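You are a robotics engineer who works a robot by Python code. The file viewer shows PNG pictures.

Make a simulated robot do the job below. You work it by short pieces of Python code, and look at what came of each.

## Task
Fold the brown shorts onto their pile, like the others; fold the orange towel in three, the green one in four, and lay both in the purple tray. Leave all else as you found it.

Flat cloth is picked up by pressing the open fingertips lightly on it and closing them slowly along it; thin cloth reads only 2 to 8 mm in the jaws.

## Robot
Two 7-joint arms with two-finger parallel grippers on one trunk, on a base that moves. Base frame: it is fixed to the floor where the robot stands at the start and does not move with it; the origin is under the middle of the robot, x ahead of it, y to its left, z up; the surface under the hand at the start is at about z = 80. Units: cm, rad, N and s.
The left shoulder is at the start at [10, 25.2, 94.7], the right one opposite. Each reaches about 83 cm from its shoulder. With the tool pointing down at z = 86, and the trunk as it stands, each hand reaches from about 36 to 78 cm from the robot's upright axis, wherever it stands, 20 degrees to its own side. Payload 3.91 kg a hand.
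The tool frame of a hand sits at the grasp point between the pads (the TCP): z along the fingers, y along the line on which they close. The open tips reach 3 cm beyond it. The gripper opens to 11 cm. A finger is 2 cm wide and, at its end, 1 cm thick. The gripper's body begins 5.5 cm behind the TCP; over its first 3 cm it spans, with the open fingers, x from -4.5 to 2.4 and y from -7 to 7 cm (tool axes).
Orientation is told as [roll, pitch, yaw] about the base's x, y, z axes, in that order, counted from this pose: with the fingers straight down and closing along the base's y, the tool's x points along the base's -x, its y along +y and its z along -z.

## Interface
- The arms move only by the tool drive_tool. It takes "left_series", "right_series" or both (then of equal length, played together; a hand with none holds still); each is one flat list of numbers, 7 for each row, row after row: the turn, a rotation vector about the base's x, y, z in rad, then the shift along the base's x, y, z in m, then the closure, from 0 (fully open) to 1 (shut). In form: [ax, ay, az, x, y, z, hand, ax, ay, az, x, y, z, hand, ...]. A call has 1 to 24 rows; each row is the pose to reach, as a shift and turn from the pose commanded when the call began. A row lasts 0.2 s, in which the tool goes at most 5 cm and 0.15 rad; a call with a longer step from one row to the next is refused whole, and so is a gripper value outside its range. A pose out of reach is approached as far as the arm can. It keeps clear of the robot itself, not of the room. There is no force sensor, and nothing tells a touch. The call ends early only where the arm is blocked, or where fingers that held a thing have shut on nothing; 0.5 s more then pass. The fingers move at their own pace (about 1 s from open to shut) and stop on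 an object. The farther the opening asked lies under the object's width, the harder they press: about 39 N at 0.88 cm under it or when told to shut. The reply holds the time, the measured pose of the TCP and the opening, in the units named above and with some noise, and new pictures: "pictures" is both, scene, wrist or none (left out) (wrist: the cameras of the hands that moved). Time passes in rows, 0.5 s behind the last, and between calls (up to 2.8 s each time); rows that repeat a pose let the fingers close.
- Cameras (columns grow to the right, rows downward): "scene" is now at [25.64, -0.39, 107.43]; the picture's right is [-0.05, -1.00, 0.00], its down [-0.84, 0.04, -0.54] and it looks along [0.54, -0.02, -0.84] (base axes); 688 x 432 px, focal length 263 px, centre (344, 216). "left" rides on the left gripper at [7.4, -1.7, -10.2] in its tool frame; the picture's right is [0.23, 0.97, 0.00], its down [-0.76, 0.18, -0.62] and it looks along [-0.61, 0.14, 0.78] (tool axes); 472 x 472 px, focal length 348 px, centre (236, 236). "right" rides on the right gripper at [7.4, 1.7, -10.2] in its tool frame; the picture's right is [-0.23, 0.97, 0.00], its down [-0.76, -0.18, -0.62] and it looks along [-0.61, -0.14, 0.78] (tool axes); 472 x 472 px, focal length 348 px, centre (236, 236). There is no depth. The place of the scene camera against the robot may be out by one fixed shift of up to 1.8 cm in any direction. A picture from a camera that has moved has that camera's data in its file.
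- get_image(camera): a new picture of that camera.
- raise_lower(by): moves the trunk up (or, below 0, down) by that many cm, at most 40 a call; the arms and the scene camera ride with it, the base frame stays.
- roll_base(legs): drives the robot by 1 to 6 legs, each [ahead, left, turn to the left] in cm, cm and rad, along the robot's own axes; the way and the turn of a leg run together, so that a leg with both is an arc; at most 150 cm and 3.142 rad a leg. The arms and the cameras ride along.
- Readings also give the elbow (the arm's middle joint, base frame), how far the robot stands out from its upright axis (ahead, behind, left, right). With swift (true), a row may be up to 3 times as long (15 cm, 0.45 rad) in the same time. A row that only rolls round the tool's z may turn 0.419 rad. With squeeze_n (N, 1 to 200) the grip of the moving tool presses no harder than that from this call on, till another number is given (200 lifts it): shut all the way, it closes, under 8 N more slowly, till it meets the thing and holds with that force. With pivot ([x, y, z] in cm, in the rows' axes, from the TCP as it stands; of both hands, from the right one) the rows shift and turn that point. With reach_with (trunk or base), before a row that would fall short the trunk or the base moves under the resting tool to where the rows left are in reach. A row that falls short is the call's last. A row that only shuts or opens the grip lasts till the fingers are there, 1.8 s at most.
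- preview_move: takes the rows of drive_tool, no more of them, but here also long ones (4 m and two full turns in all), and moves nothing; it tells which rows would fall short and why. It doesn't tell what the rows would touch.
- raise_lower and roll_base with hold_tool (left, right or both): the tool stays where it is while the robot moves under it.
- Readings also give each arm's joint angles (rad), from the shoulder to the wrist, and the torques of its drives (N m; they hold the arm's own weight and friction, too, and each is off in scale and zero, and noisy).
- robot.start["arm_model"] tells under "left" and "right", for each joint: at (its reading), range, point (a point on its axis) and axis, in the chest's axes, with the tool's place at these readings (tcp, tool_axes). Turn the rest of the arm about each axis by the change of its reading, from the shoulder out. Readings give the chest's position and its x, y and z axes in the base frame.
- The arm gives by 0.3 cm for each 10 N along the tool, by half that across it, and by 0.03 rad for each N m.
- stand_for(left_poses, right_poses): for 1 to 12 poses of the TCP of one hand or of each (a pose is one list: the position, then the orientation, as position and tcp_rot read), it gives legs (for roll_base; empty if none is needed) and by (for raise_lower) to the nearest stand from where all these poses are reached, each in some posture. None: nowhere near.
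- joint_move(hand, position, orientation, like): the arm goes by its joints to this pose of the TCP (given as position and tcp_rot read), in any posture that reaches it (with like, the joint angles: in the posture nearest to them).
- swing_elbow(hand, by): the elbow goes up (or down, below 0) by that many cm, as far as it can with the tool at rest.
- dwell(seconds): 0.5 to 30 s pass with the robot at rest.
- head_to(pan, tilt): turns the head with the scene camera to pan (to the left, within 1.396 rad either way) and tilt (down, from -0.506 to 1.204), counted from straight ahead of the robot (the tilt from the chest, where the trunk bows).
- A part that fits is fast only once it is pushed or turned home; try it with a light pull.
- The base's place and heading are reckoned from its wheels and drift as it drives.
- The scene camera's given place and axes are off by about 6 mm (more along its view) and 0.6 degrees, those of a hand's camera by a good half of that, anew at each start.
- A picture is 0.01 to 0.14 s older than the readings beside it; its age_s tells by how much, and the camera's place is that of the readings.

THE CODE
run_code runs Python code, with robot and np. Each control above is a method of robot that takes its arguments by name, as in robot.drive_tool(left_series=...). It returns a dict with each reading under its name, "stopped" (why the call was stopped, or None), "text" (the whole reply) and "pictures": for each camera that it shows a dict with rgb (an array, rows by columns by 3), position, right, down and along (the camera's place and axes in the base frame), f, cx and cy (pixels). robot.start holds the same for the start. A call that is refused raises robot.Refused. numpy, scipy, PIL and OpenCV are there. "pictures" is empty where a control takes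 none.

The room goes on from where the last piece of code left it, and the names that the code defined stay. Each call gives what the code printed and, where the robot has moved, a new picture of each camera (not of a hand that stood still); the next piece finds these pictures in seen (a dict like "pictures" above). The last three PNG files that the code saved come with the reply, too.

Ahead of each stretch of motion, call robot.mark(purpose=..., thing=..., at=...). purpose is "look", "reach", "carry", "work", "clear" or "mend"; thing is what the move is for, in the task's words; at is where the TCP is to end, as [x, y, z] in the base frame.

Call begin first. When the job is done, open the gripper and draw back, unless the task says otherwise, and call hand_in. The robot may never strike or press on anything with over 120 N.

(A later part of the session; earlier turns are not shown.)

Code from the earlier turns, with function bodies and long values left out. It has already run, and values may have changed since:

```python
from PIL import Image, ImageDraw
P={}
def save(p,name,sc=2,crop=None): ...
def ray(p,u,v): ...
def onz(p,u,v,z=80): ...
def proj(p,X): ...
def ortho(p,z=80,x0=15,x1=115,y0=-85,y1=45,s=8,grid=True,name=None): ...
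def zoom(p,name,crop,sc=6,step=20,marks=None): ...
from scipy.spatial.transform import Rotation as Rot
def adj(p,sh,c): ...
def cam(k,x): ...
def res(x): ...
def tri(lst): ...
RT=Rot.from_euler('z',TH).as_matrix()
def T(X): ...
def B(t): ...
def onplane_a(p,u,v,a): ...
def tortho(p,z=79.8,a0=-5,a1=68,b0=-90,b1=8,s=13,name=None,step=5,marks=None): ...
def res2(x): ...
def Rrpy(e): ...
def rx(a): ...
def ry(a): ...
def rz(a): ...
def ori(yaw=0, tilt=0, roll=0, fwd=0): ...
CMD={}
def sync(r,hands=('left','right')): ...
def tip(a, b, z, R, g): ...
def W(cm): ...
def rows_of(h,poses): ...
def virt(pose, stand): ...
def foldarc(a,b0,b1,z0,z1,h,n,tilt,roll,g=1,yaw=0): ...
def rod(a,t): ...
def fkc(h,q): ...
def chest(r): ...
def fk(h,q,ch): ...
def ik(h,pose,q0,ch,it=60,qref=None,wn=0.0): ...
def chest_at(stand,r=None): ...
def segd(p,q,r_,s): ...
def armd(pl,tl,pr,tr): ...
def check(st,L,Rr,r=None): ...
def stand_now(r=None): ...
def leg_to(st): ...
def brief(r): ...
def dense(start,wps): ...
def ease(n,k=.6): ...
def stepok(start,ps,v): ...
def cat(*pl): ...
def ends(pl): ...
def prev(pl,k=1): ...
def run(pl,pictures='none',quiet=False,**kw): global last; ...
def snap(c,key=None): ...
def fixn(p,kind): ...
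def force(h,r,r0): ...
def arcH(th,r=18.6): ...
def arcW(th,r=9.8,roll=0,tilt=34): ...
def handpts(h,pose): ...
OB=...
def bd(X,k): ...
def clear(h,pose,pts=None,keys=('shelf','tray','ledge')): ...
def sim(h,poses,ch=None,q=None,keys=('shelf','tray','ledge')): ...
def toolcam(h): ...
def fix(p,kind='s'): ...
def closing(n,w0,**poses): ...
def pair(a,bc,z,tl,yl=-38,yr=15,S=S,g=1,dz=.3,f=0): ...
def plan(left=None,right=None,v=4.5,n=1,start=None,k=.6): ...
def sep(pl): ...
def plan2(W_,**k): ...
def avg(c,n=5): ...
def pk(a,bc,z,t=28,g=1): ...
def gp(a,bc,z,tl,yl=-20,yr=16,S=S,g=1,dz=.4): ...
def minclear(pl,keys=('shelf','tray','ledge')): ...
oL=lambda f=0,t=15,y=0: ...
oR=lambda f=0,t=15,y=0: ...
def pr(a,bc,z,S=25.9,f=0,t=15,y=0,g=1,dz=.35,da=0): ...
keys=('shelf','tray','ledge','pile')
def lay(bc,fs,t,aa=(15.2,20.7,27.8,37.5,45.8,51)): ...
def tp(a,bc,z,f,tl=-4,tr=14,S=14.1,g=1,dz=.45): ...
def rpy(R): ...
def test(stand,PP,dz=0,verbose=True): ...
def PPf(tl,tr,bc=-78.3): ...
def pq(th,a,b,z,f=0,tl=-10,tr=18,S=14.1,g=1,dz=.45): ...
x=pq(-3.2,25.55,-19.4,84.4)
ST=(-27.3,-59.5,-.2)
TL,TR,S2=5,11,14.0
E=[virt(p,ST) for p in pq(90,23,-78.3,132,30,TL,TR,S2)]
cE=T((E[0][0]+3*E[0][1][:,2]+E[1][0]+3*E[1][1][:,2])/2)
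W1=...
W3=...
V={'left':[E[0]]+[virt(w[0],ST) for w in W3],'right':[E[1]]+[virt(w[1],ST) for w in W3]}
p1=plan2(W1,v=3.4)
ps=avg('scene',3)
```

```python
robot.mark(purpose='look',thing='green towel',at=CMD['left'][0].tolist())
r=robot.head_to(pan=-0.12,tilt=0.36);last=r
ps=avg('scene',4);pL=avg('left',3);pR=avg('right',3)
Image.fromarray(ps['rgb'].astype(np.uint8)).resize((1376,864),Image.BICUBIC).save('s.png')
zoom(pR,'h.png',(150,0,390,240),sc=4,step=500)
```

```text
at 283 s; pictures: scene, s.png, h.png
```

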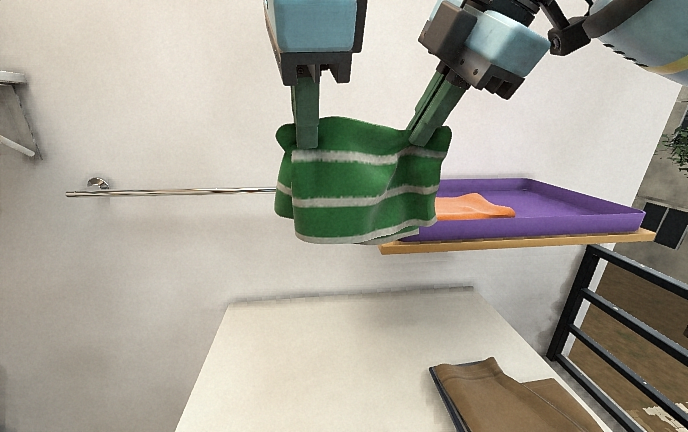

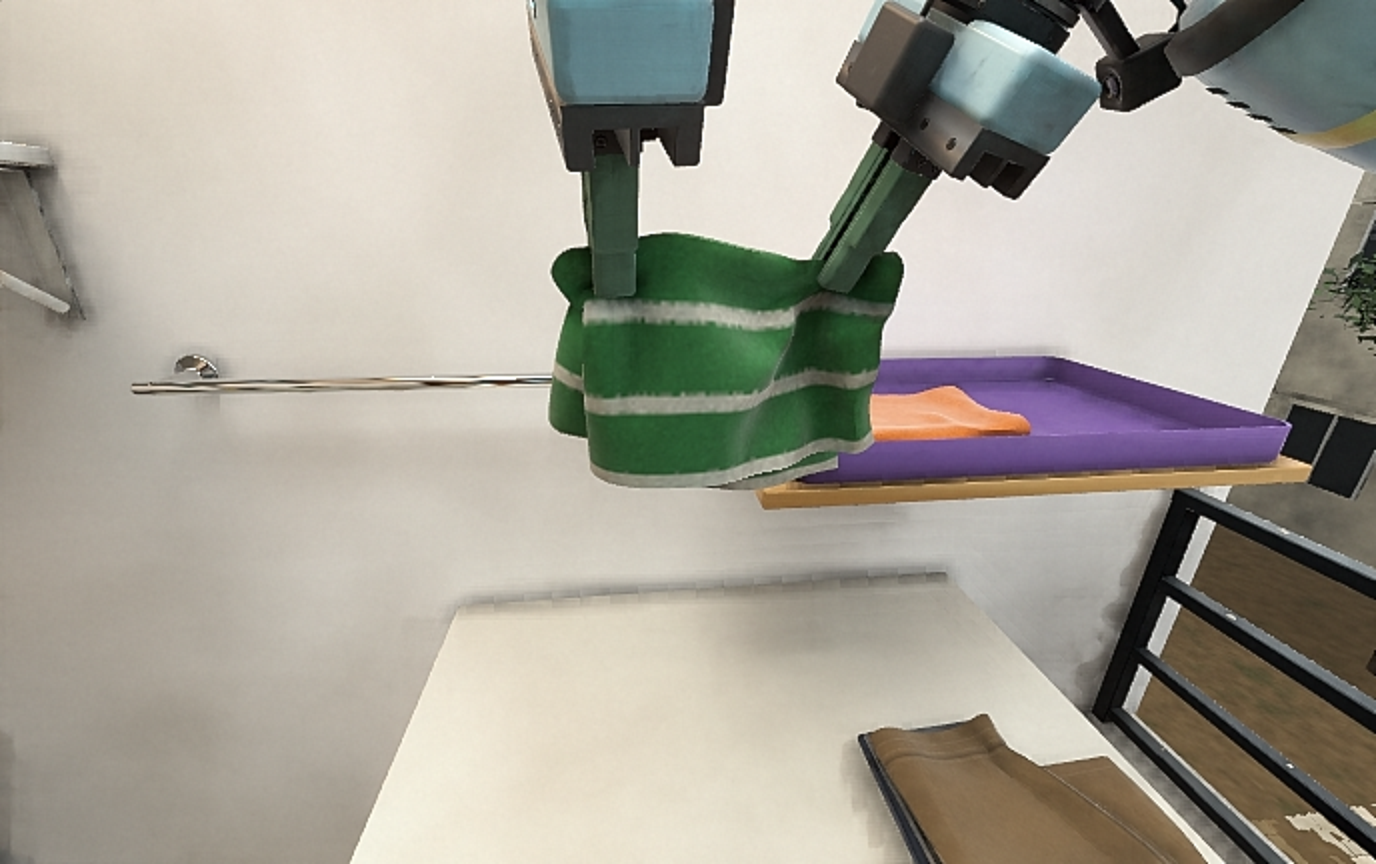

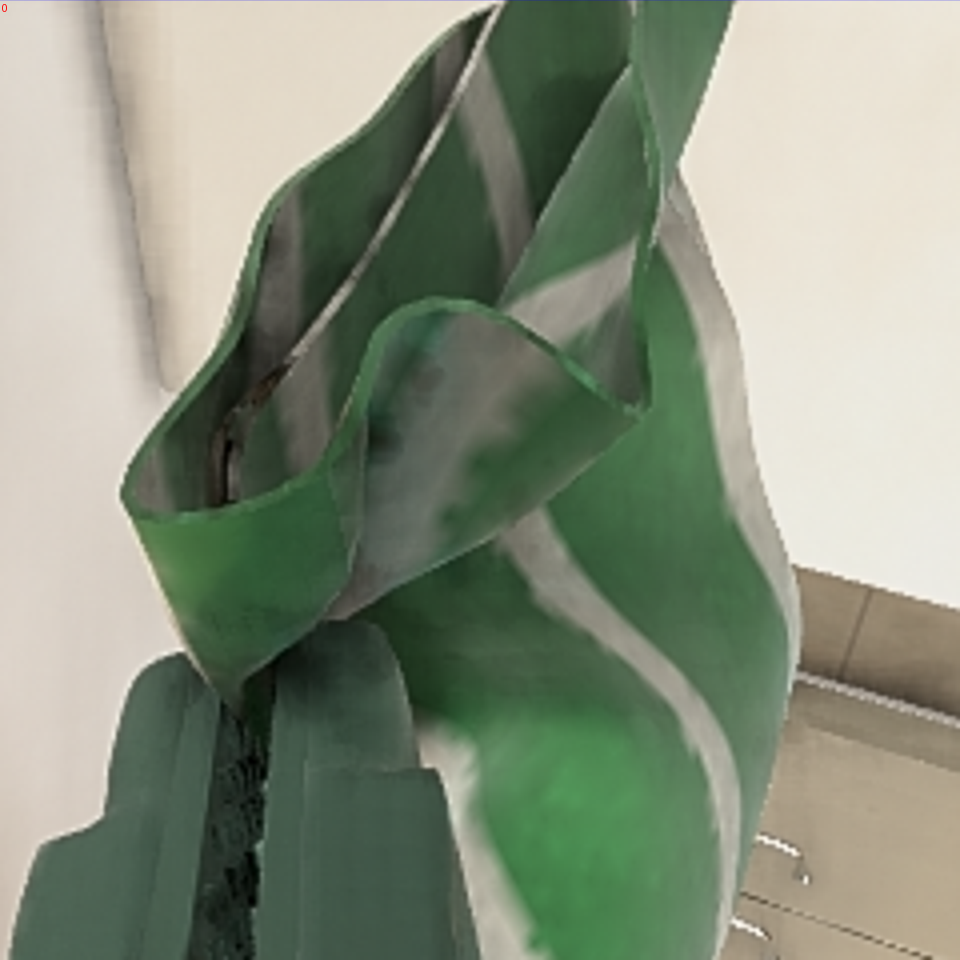

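```python
tgt=pq(90,23,-78.3,132,30,TL,TR,S2)
robot.mark(purpose='carry',thing='green towel',at=tgt[0][0].tolist())
print(leg_to(ST))
r=robot.roll_base(legs=[[5.6,-33.9,-.205]]);last=r;sync(r);brief(r)
ps=avg('scene',4)
Image.fromarray(ps['rgb'].astype(np.uint8)).resize((1376,864),Image.BICUBIC).save('s.png')
```

```text
[2.6420485772154483, -34.277263479284855, -0.20495170304337734]
t 287.0 stopped None stand [-27.871 -59.222  -0.201]
  left tips [ 22.469 -70.871 131.961] err [0. 0. 0.] w 0.32 elbow [  7.054 -42.069 136.7  ] q [2.761, 0.044, -1.414, 1.136, 1.681, -1.817, -0.272]
  right tips [ 22.44  -84.856 132.294] err [0. 0. 0.] w 0.32 elbow [  -5.264 -104.73   130.59 ] q [2.58, 0.55, -1.211, 1.365, 1.749, -1.756, -0.88]
at 287 s; pictures: scene, right, left, s.png
```

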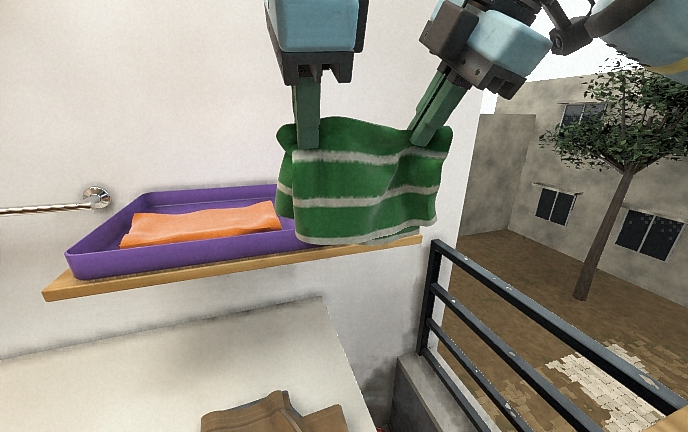

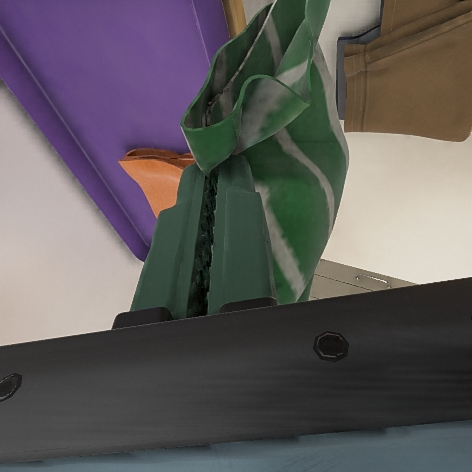

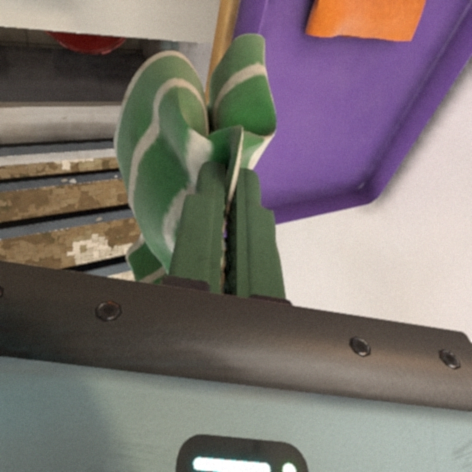

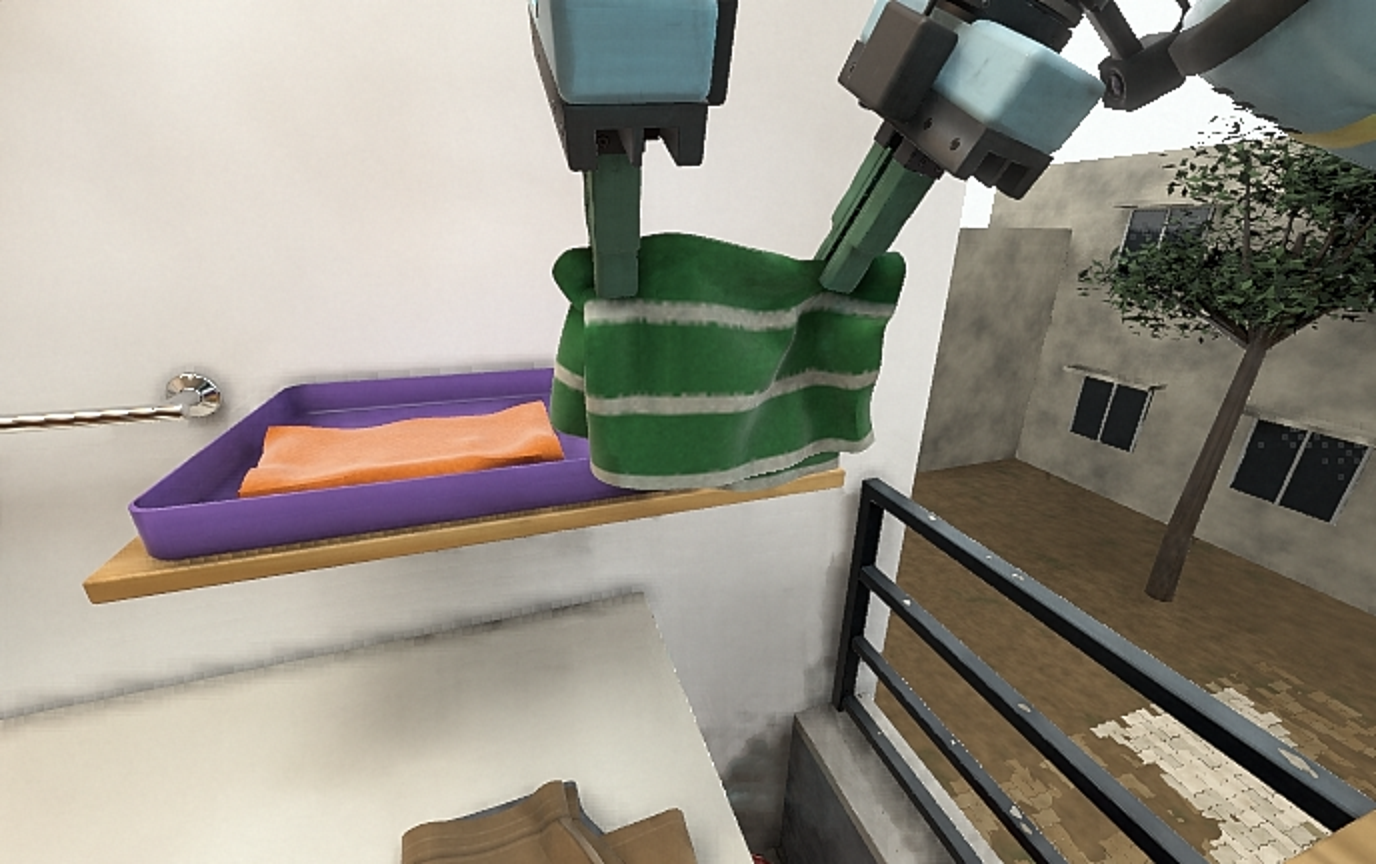

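```python
pL=avg('left',3);pR=avg('right',3)
a=tortho(pL,115.2,25,66,-98,-58,s=16,step=2);b=tortho(pR,115.2,25,66,-98,-58,s=16,step=2)
Image.fromarray(np.hstack([np.array(a),np.array(b)])).save('o.png')
for uv in [(277,132),(453,130),(297,235),(436,222),(276,212),(419,234),(330,243),(330,118),(308,148),(418,145)]:
    print(uv,onplane_a(ps,*uv,22.5).round(1))
print('shelf corners',T(onz(ps,42,292,114.5)),T(onz(ps,422,236,114.5)),'rim corner',T(onz(ps,65,253,118.4)))
```

```text
(277, 132) [ 22.5 -68.4 133.2]
(453, 130) [ 22.5 -90.3 133.3]
(297, 235) [ 22.5 -69.8 121.4]
(436, 222) [ 22.5 -89.8 120.7]
(276, 212) [ 22.5 -67.6 124.6]
(419, 234) [ 22.5 -87.1 119.2]
(330, 243) [ 22.5 -73.9 119.7]
(330, 118) [ 22.5 -74.  134.6]
(308, 148) [ 22.5 -71.5 131.6]
(418, 145) [ 22.5 -85.4 131.6]
shelf corners [ 30.309 -39.869 114.5  ] [ 30.228 -93.531 114.5  ] rim corner [ 32.315 -42.214 118.4  ]
at 287 s; pictures: o.png
```

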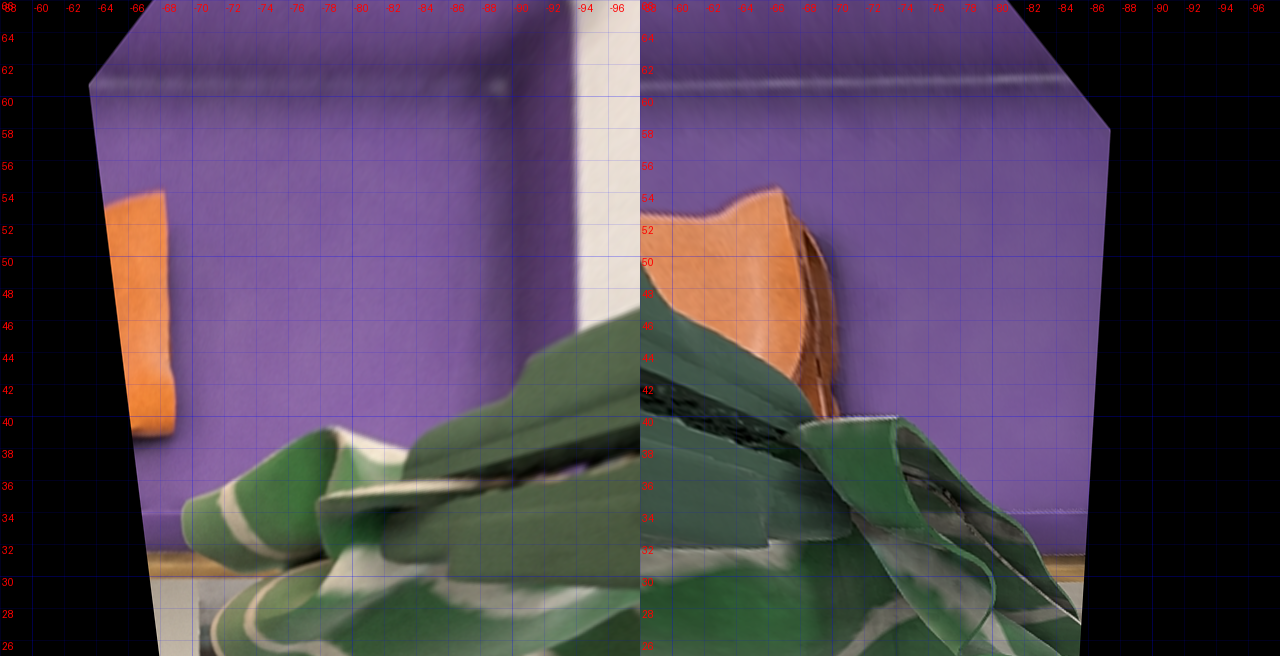

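```python
BC=-78.7;S2=14.4
W3=[pq(90,36,-78.4,132.6,48,5,11,14.2),pq(90,48,BC,131.3,64,5,11,S2),pq(90,53,BC,128,68,5,11,S2)]
p3=plan2(W3,v=3.4)
W4=[pq(90,50,BC,124.4,62,4,11,S2),pq(90,45,BC,120.8,50,2,12,S2),pq(90,39.3,BC,116.8,33,0,13,S2)]
p4=plan2(W4,v=2.6,start=ends(p3))
q=prev(cat(p3,p4))
OB['front']=([32.0,-91.3,114.5],[33.6,-41,118.5]);OB['rwall']=([32,-91.5,114.5],[62,-90.2,118.5])
k2=('shelf','front','rwall','ledge','wall')
minclear(cat(p3,p4),k2);sim('left',p4['left'][-3:],keys=k2);sim('right',p4['right'][-3:],keys=k2)
assert 'every' in q['text']
robot.mark(purpose='carry',thing='green towel',at=p4['left'][-1][0].tolist())
r=run(p3)
ps=avg('scene',4);zoom(ps,'z.png',(220,100,480,280),sc=5,step=500)
```

```text
preview 21 rows: left hand would fall short: row 12 (row 12: the arm would meet the robot's body; short by 1.5 cm and 0.017 rad; another posture of the arm reaches the last pose; with reach_with the robot looks for a place from which the rows are in reach)
clearance {'left': 1.2, 'right': 1.5}
l tips [ 41.155 -71.505 118.082] e0.0 elbow [ 12. -45. 128.] {'shelf': 2.3, 'front': 2.4, 'rwall': 14.5, 'ledge': 47.7, 'wall': 20.3} 120.3
l tips [ 40.006 -71.503 117.285] e0.0 elbow [ 12. -46. 128.] {'shelf': 1.6, 'front': 2.8, 'rwall': 14.6, 'ledge': 47.0, 'wall': 21.4} 120.2
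l tips [ 39.3 -71.5 116.8] e0.0 elbow [ 12. -46. 127.] {'shelf': 1.2, 'front': 2.4, 'rwall': 14.6, 'ledge': 46.6, 'wall': 22.0} 120.1
r tips [ 41.156 -85.903 118.532] e0.0 elbow [   1. -101.  123.] {'shelf': 2.6, 'front': 2.0, 'rwall': 2.0, 'ledge': 19.1, 'wall': 20.2} 120.2
r tips [ 40.006 -85.901 117.735] e0.0 elbow [   1. -101.  123.] {'shelf': 1.9, 'front': 2.7, 'rwall': 2.7, 'ledge': 19.1, 'wall': 21.2} 120.0
r tips [ 39.3  -85.9  117.25] e0.0 elbow [   1. -101.  123.] {'shelf': 1.5, 'front': 2.3, 'rwall': 2.7, 'ledge': 19.1, 'wall': 21.9} 119.9
Traceback (most recent call last):
  File "code132", line 11, in <module>
    assert 'every' in q['text']
           ^^^^^^^^^^^^^^^^^^^^
AssertionError
at 287 s; pictures: scene
```

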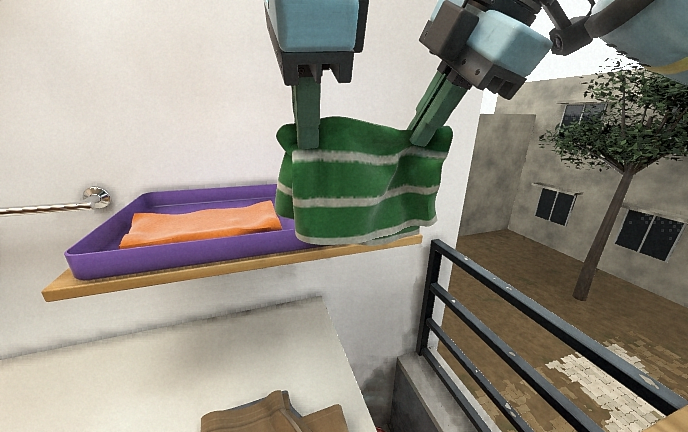

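```python
def mk(af,tlf,ff):
    p3=plan2([pq(90,36,-78.4,132.6,48,6,11,14.2),pq(90,af-5,BC,131.3,ff-5,tlf-1,11,S2),pq(90,af,BC,128,ff,tlf,11,S2)],v=3.4)
    p4=plan2([pq(90,af-3,BC,124.4,ff-7,tlf-1,11,S2),pq(90,44.6,BC,120.8,50,tlf-4,12,S2),pq(90,39.3,BC,116.8,33,tlf-7,13,S2)],v=2.6,start=ends(p3))
    return p3,p4
for c in [(52,9,68),(52,12,68),(51,8,68),(52,9,74)]:
    p3,p4=mk(*c);print(c);q=prev(cat(p3,p4))
```

```text
(52, 9, 68)
preview 20 rows: every row is in reach
(52, 12, 68)
preview 20 rows: every row is in reach
(51, 8, 68)
preview 20 rows: every row is in reach
(52, 9, 74)
preview 19 rows: every row is in reach
at 287 s; pictures: scene
```

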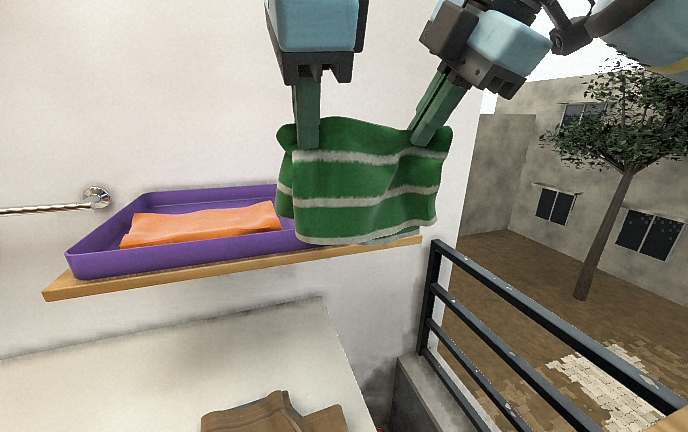

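```python
p3,p4=mk(52,9,68)
minclear(cat(p3,p4),k2)
robot.mark(purpose='carry',thing='green towel',at=p4['left'][-1][0].tolist())
r=run(p3)
ps=avg('scene',4);zoom(ps,'z.png',(220,100,480,280),sc=5,step=500)
```

```text
clearance {'left': 1.2, 'right': 1.5}
t 290.1 stopped None stand [-27.863 -59.251  -0.201]
  left tips [ 52.045 -71.548 127.989] err [ 0.048 -0.054  0.   ] w 0.32 elbow [ 12.054 -46.203 127.31 ] q [2.45, -0.049, -1.663, 0.658, 1.042, -0.99, -0.578]
  right tips [ 52.005 -85.984 128.373] err [ 0.003 -0.069 -0.073] w 0.32 elbow [  3.996 -93.679 123.9  ] q [2.297, 0.154, -1.201, 0.583, 1.33, -0.822, -1.459]
  >> left joints allow a turn about the tool's z of: [2.443, -3.665]
  >> right joints allow a turn about the tool's z of: [4.538, -1.571]
at 291 s; pictures: scene, right, left, z.png
```

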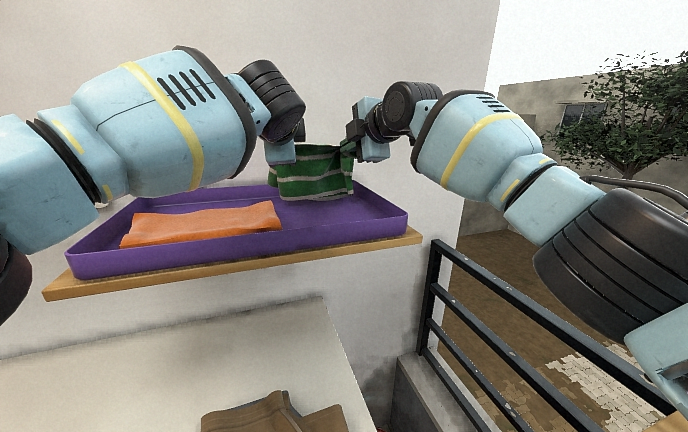

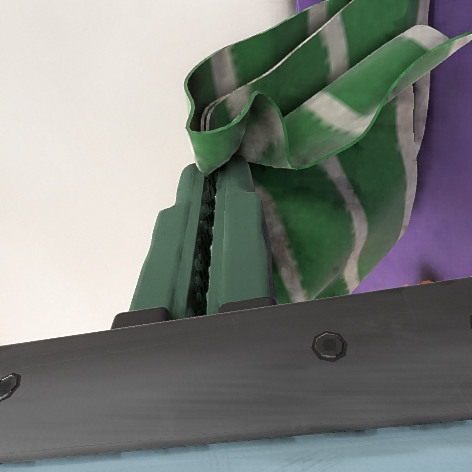

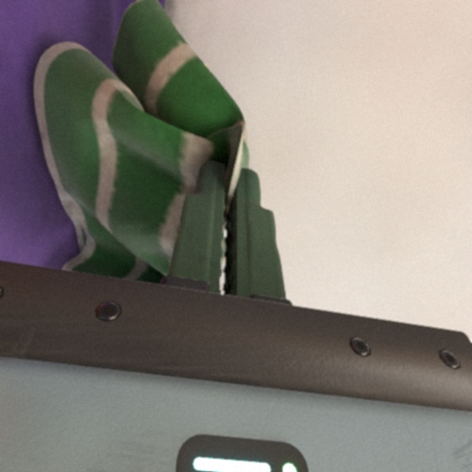

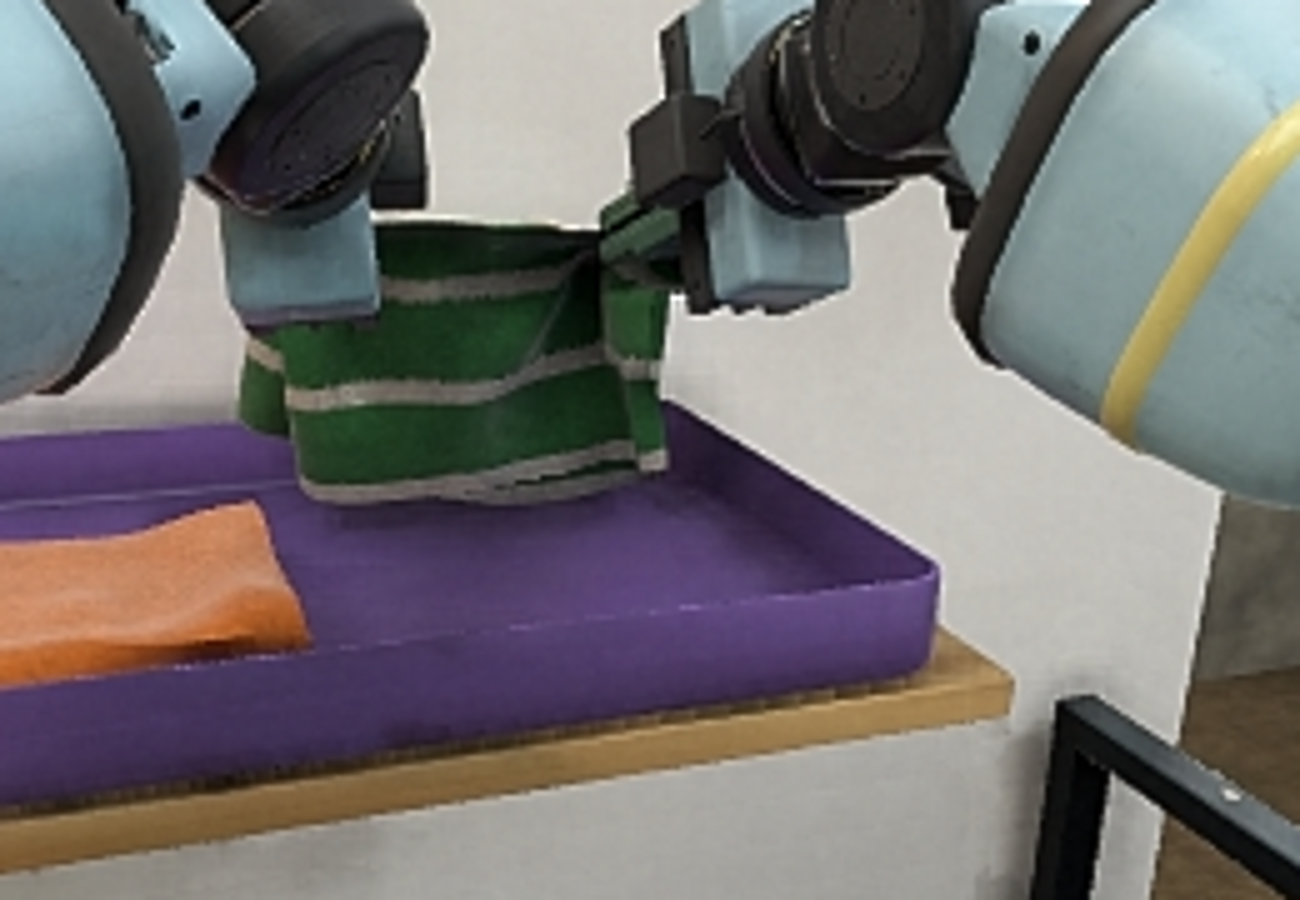

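```python
p4=plan2([pq(90,49,BC,125.6,62,7,11,S2),pq(90,44.6,BC,121.8,49,4,12,14.5),pq(90,41.2,BC,119,38,1,13,14.5),pq(90,39.3,BC,117,31,0,13,14.5)],v=2.4)
q=prev(p4);minclear(p4,('front','rwall','ledge'));assert 'every' in q['text']
robot.mark(purpose='carry',thing='green towel',at=p4['left'][-1][0].tolist())
r=run(p4)
ps=avg('scene',4);zoom(ps,'z.png',(220,120,480,280),sc=5,step=500)
```

```text
preview 8 rows: every row is in reach
clearance {'left': 2.4, 'right': 2.4}
t 293.1 stopped None stand [-27.863 -59.251  -0.201]
  left tips [ 39.237 -71.586 116.978] err [-0.063 -0.146 -0.022] w 0.32 elbow [ 11.879 -46.673 127.41 ] q [2.449, -0.063, -1.604, 0.798, 1.438, -1.555, -0.527]
  right tips [ 39.224 -86.101 117.429] err [-0.071 -0.143 -0.016] w 0.32 elbow [   1.792 -100.174  122.68 ] q [2.278, 0.361, -1.278, 0.974, 1.541, -1.433, -1.194]
  >> left joints allow a turn about the tool's z of: [2.443, -3.491]
  >> right joints allow a turn about the tool's z of: [4.189, -1.745]
at 293 s; pictures: scene, right, left, z.png
```

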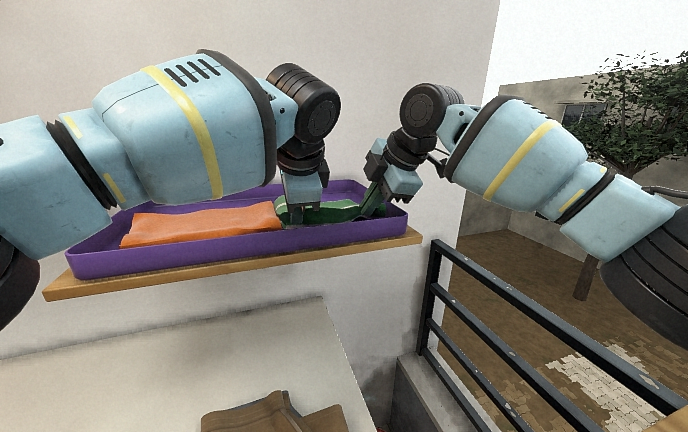

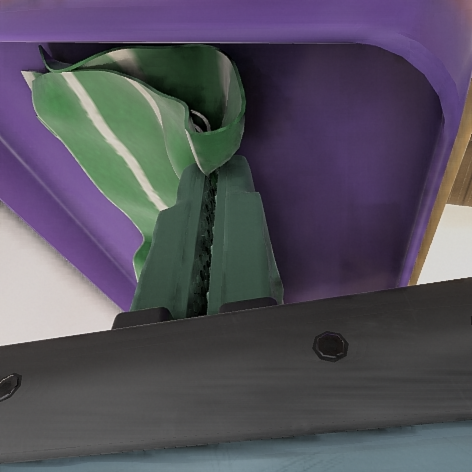

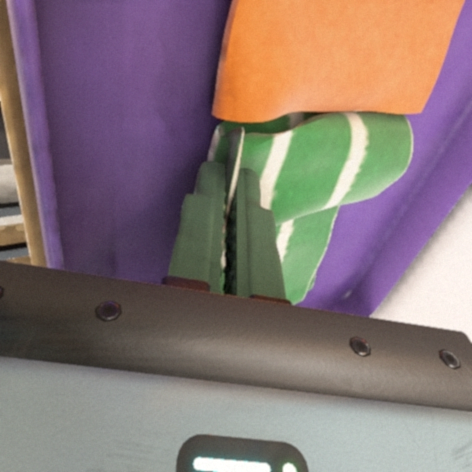

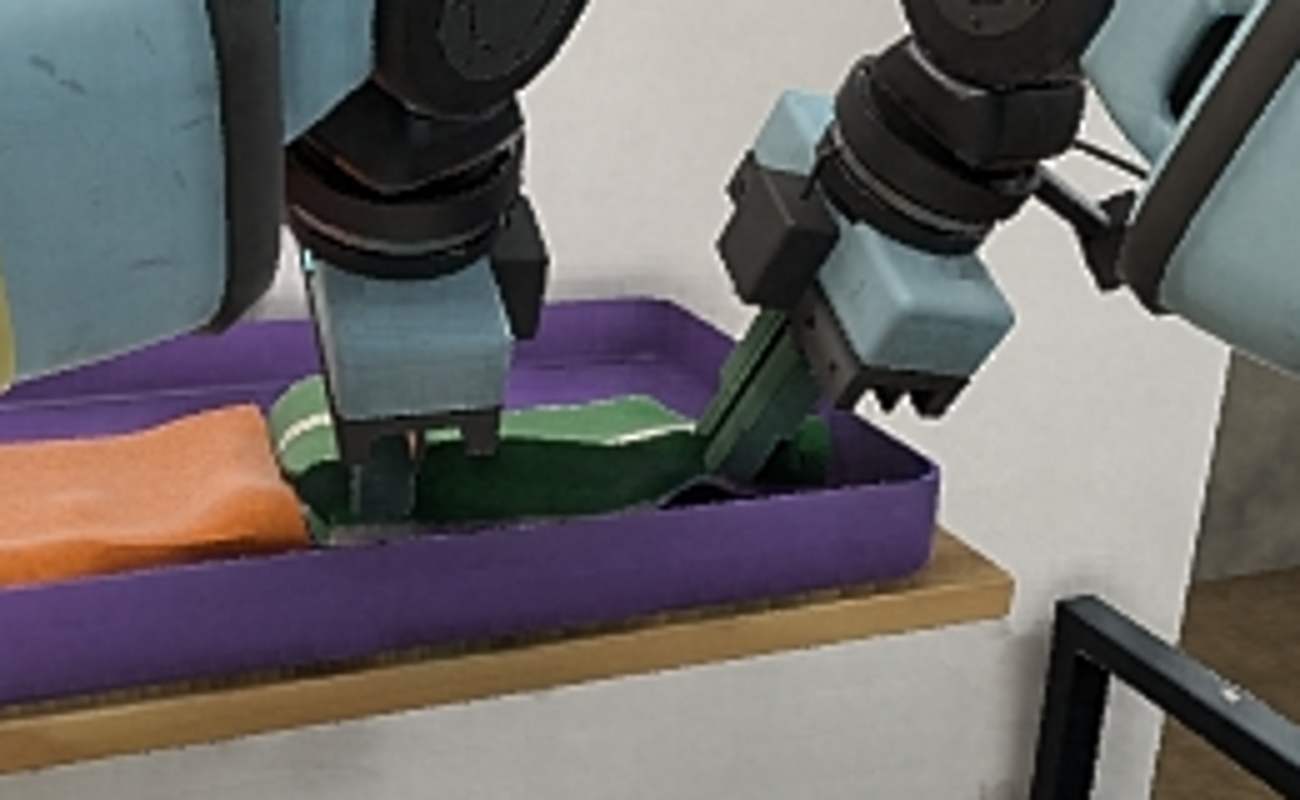

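```python
pL=avg('left',4);pR=avg('right',4)
a=tortho(pL,116.5,30,62,-94,-62,s=20,step=2);b=tortho(pR,116.5,30,62,-94,-62,s=20,step=2)
Image.fromarray(np.hstack([np.array(a),np.array(b)])).save('o.png')
zoom(pL,'h.png',(180,80,440,330),sc=4,step=500)
```

```text
at 293 s; pictures: o.png, h.png
```

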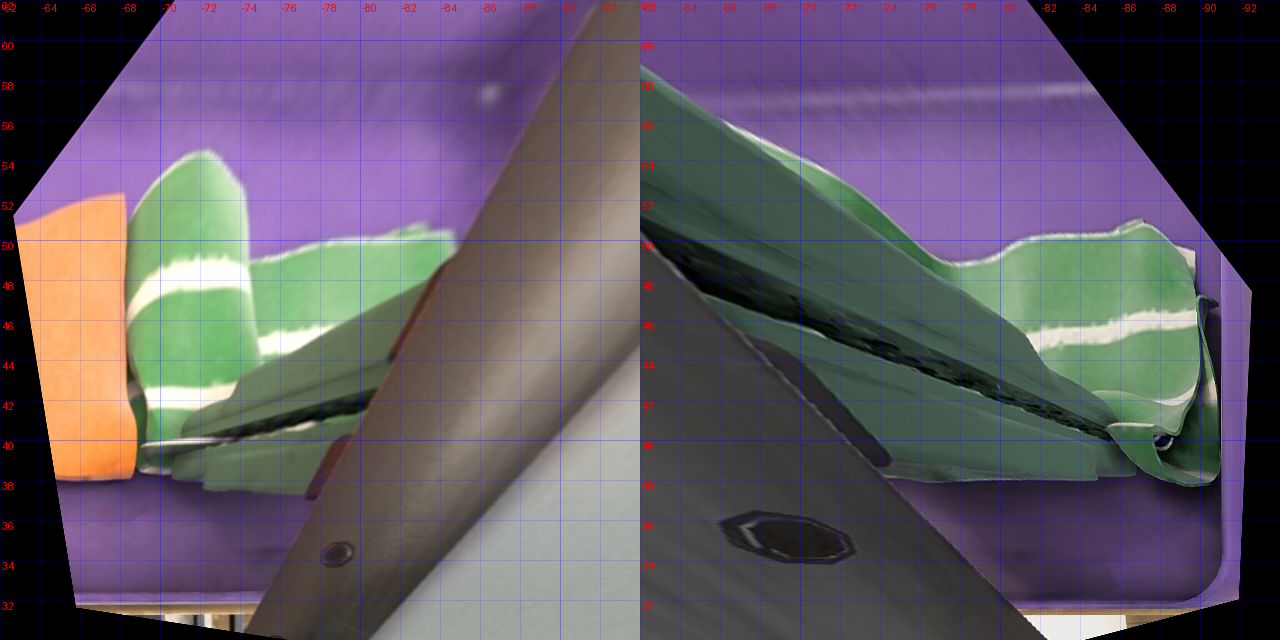

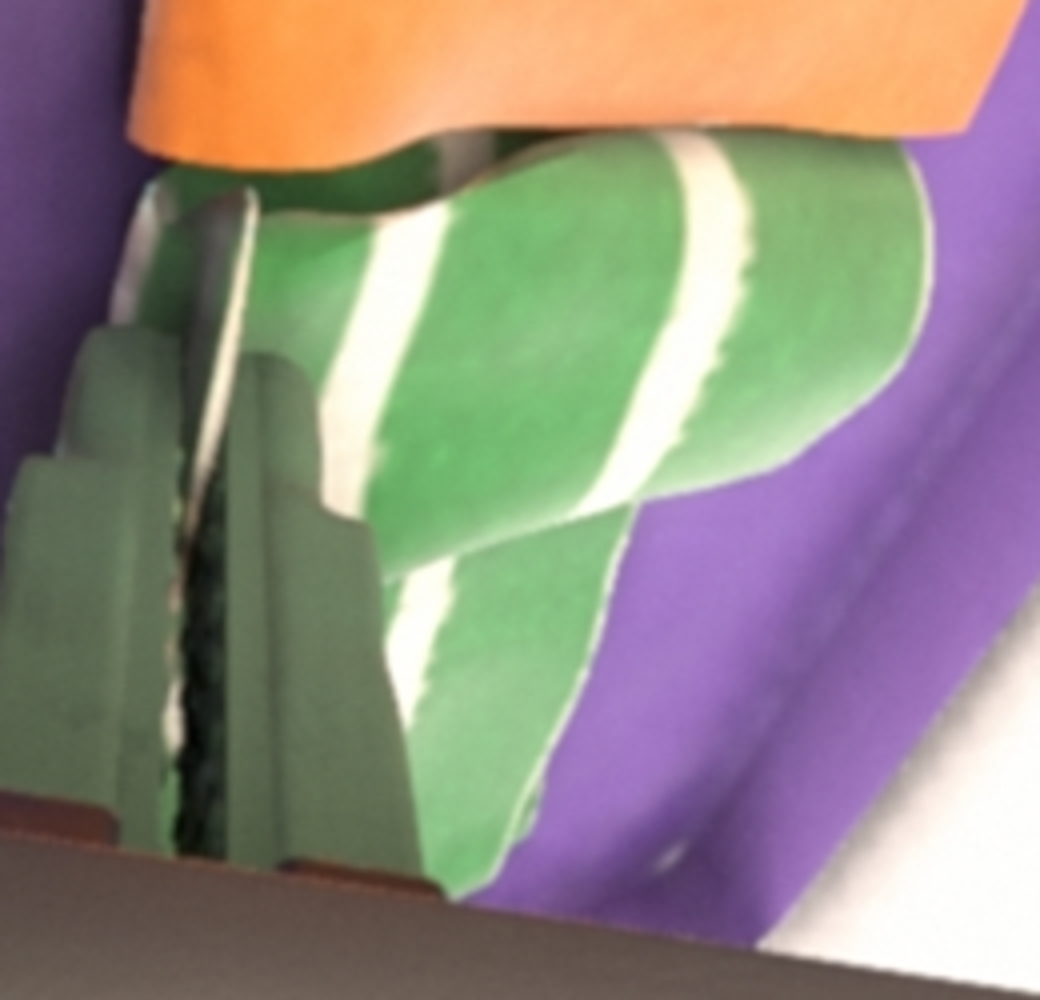

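```python
pa=plan2([pq(90,39.0,BC,117.7,31,0,13,14.5,g=W(2.4))],v=1,n=4)
pb=plan2([pq(90,37.6,BC,119.0,31,0,13,14.5,g=W(2.6)),pq(90,35.6,BC,121.3,31,2,13,14.8,g=W(2.8)),pq(90,33.5,BC,126,31,5,13,16,g=W(3))],v=2,start=ends(pa))
pl=cat(pa,pb);q=prev(pl);m=minclear(pl,('front','rwall','ledge'));assert 'every' in q['text'] and m>1
robot.mark(purpose='clear',thing='green towel',at=pl['left'][-1][0].tolist())
try: r=run(pl)
except RuntimeError as e: print(e)
ps=avg('scene',4);zoom(ps,'z.png',(220,150,440,270),sc=6,step=500)
pL=avg('left',4);pR=avg('right',4)
a=tortho(pL,116.2,30,62,-94,-62,s=20,step=2);b=tortho(pR,116.2,30,62,-94,-62,s=20,step=2)
Image.fromarray(np.hstack([np.array(a),np.array(b)])).save('o.png')
```

```text
preview 11 rows: every row is in reach
clearance {'left': 1.3, 'right': 1.6}
t 295.7 stopped None stand [-27.863 -59.251  -0.201]
  left tips [ 33.511 -70.827 126.005] err [ 0.016 -0.132  0.008] w 3.02 elbow [ 10.291 -43.464 132.1  ] q [2.595, 0.021, -1.494, 0.942, 1.529, -1.66, -0.482]
  right tips [ 33.469 -86.82  126.482] err [-0.029 -0.117  0.034] w 2.96 elbow [  -0.808 -101.683  127.21 ] q [2.428, 0.424, -1.237, 1.052, 1.614, -1.595, -1.129]
  >> left joints allow a turn about the tool's z of: [2.443, -3.491]
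  >> right joints allow a turn about the tool's z of: [4.189, -1.745]
at 296 s; pictures: scene, right, left, z.png, o.png
```

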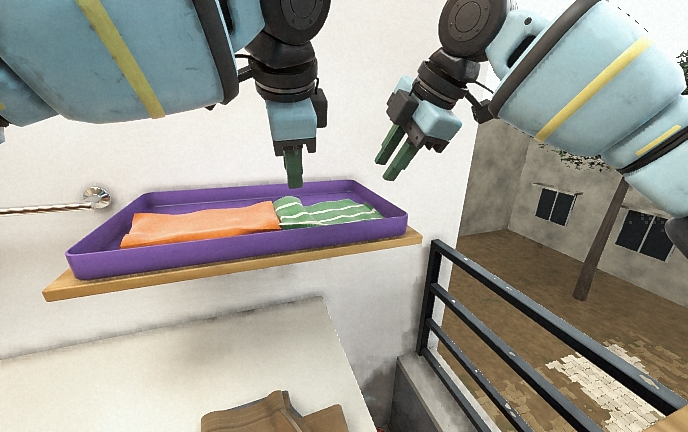

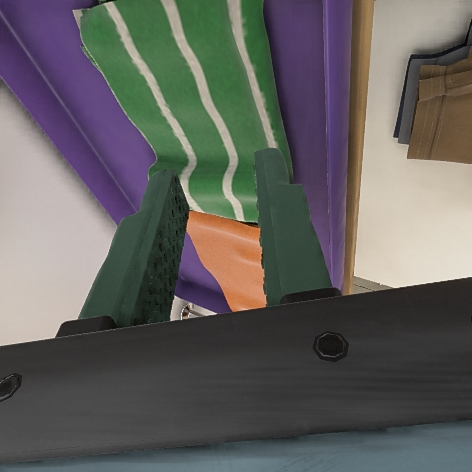

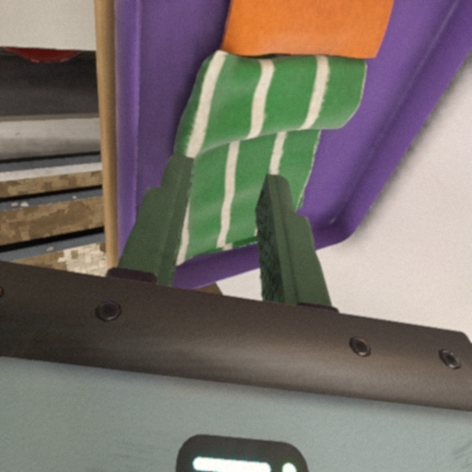

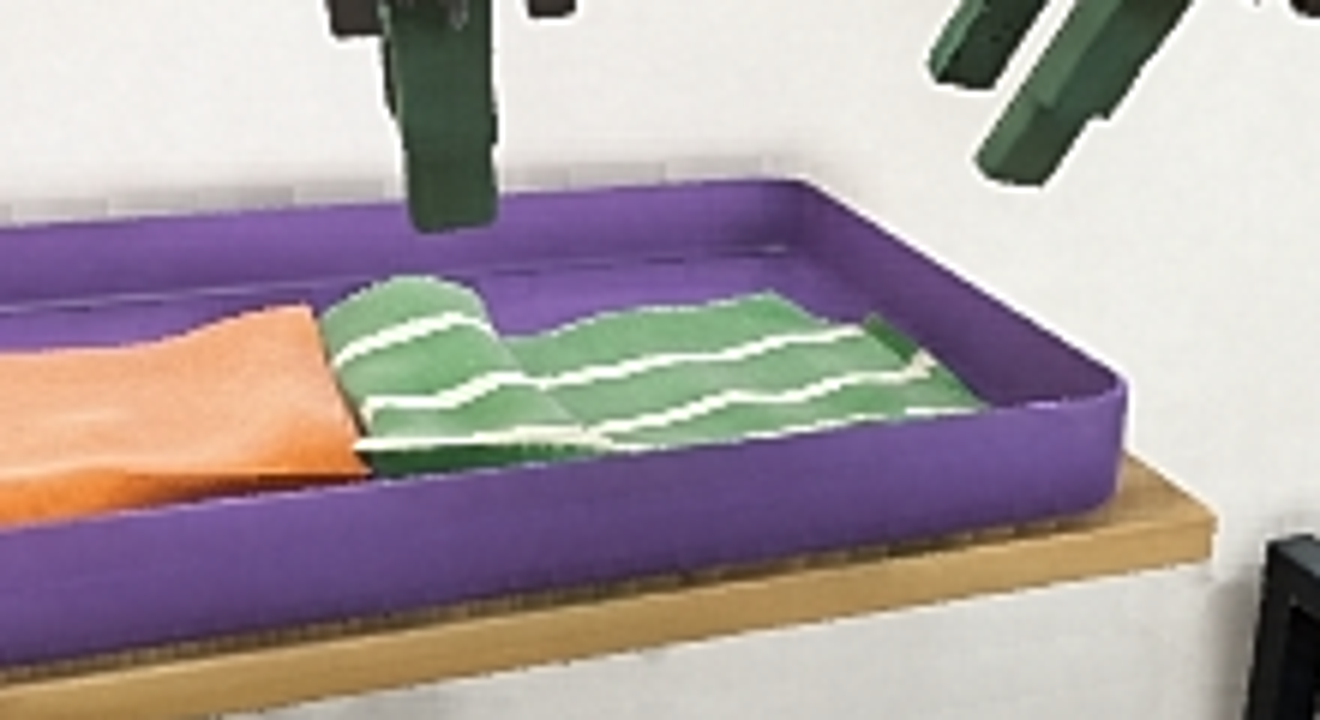

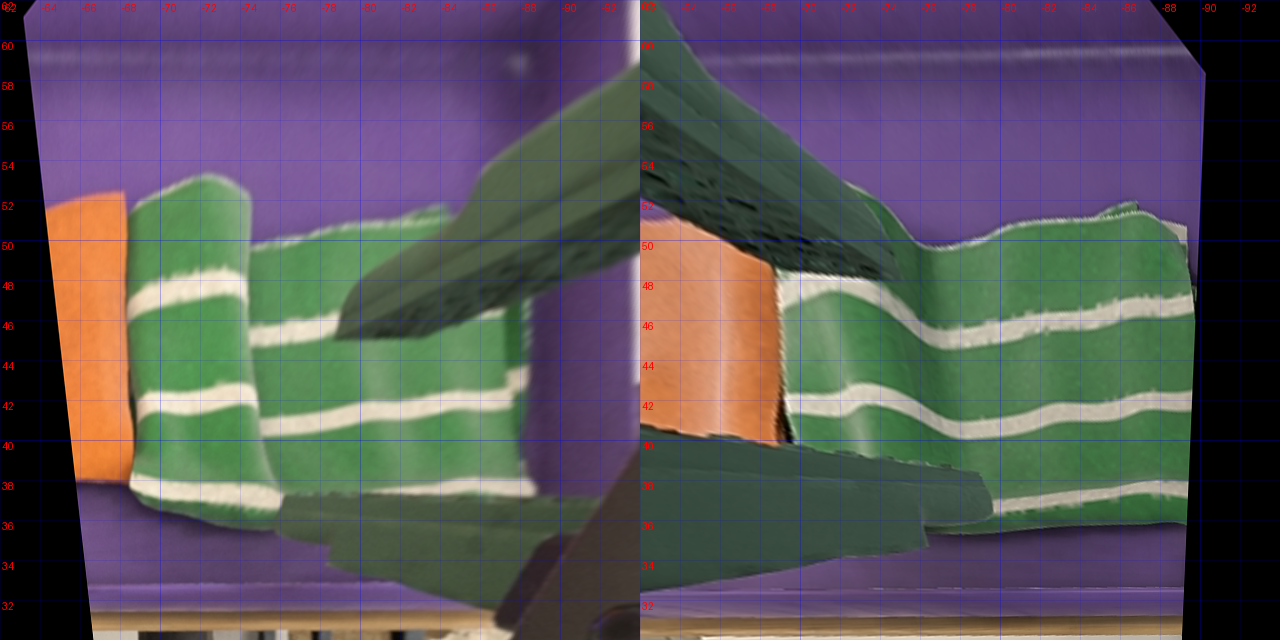

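```python
ps=avg('scene',10);pL=avg('left',6);pR=avg('right',6)
P['gL'],P['gR'],P['gS']=pL,pR,ps
zoom(pL,'h.png',(170,20,400,180),sc=6,step=20)
zoom(pR,'z.png',(130,120,300,260),sc=6,step=20)
zoom(ps,'s.png',(255,185,335,240),sc=14,step=10)
print(T(pL['position']),T(pR['position']),T(ps['position']))
```

```text
[ 25.707 -61.871 136.363] [ 26.123 -96.11  134.311] [ -6.446 -65.802 134.857]
at 296 s; pictures: h.png, z.png, s.png
```

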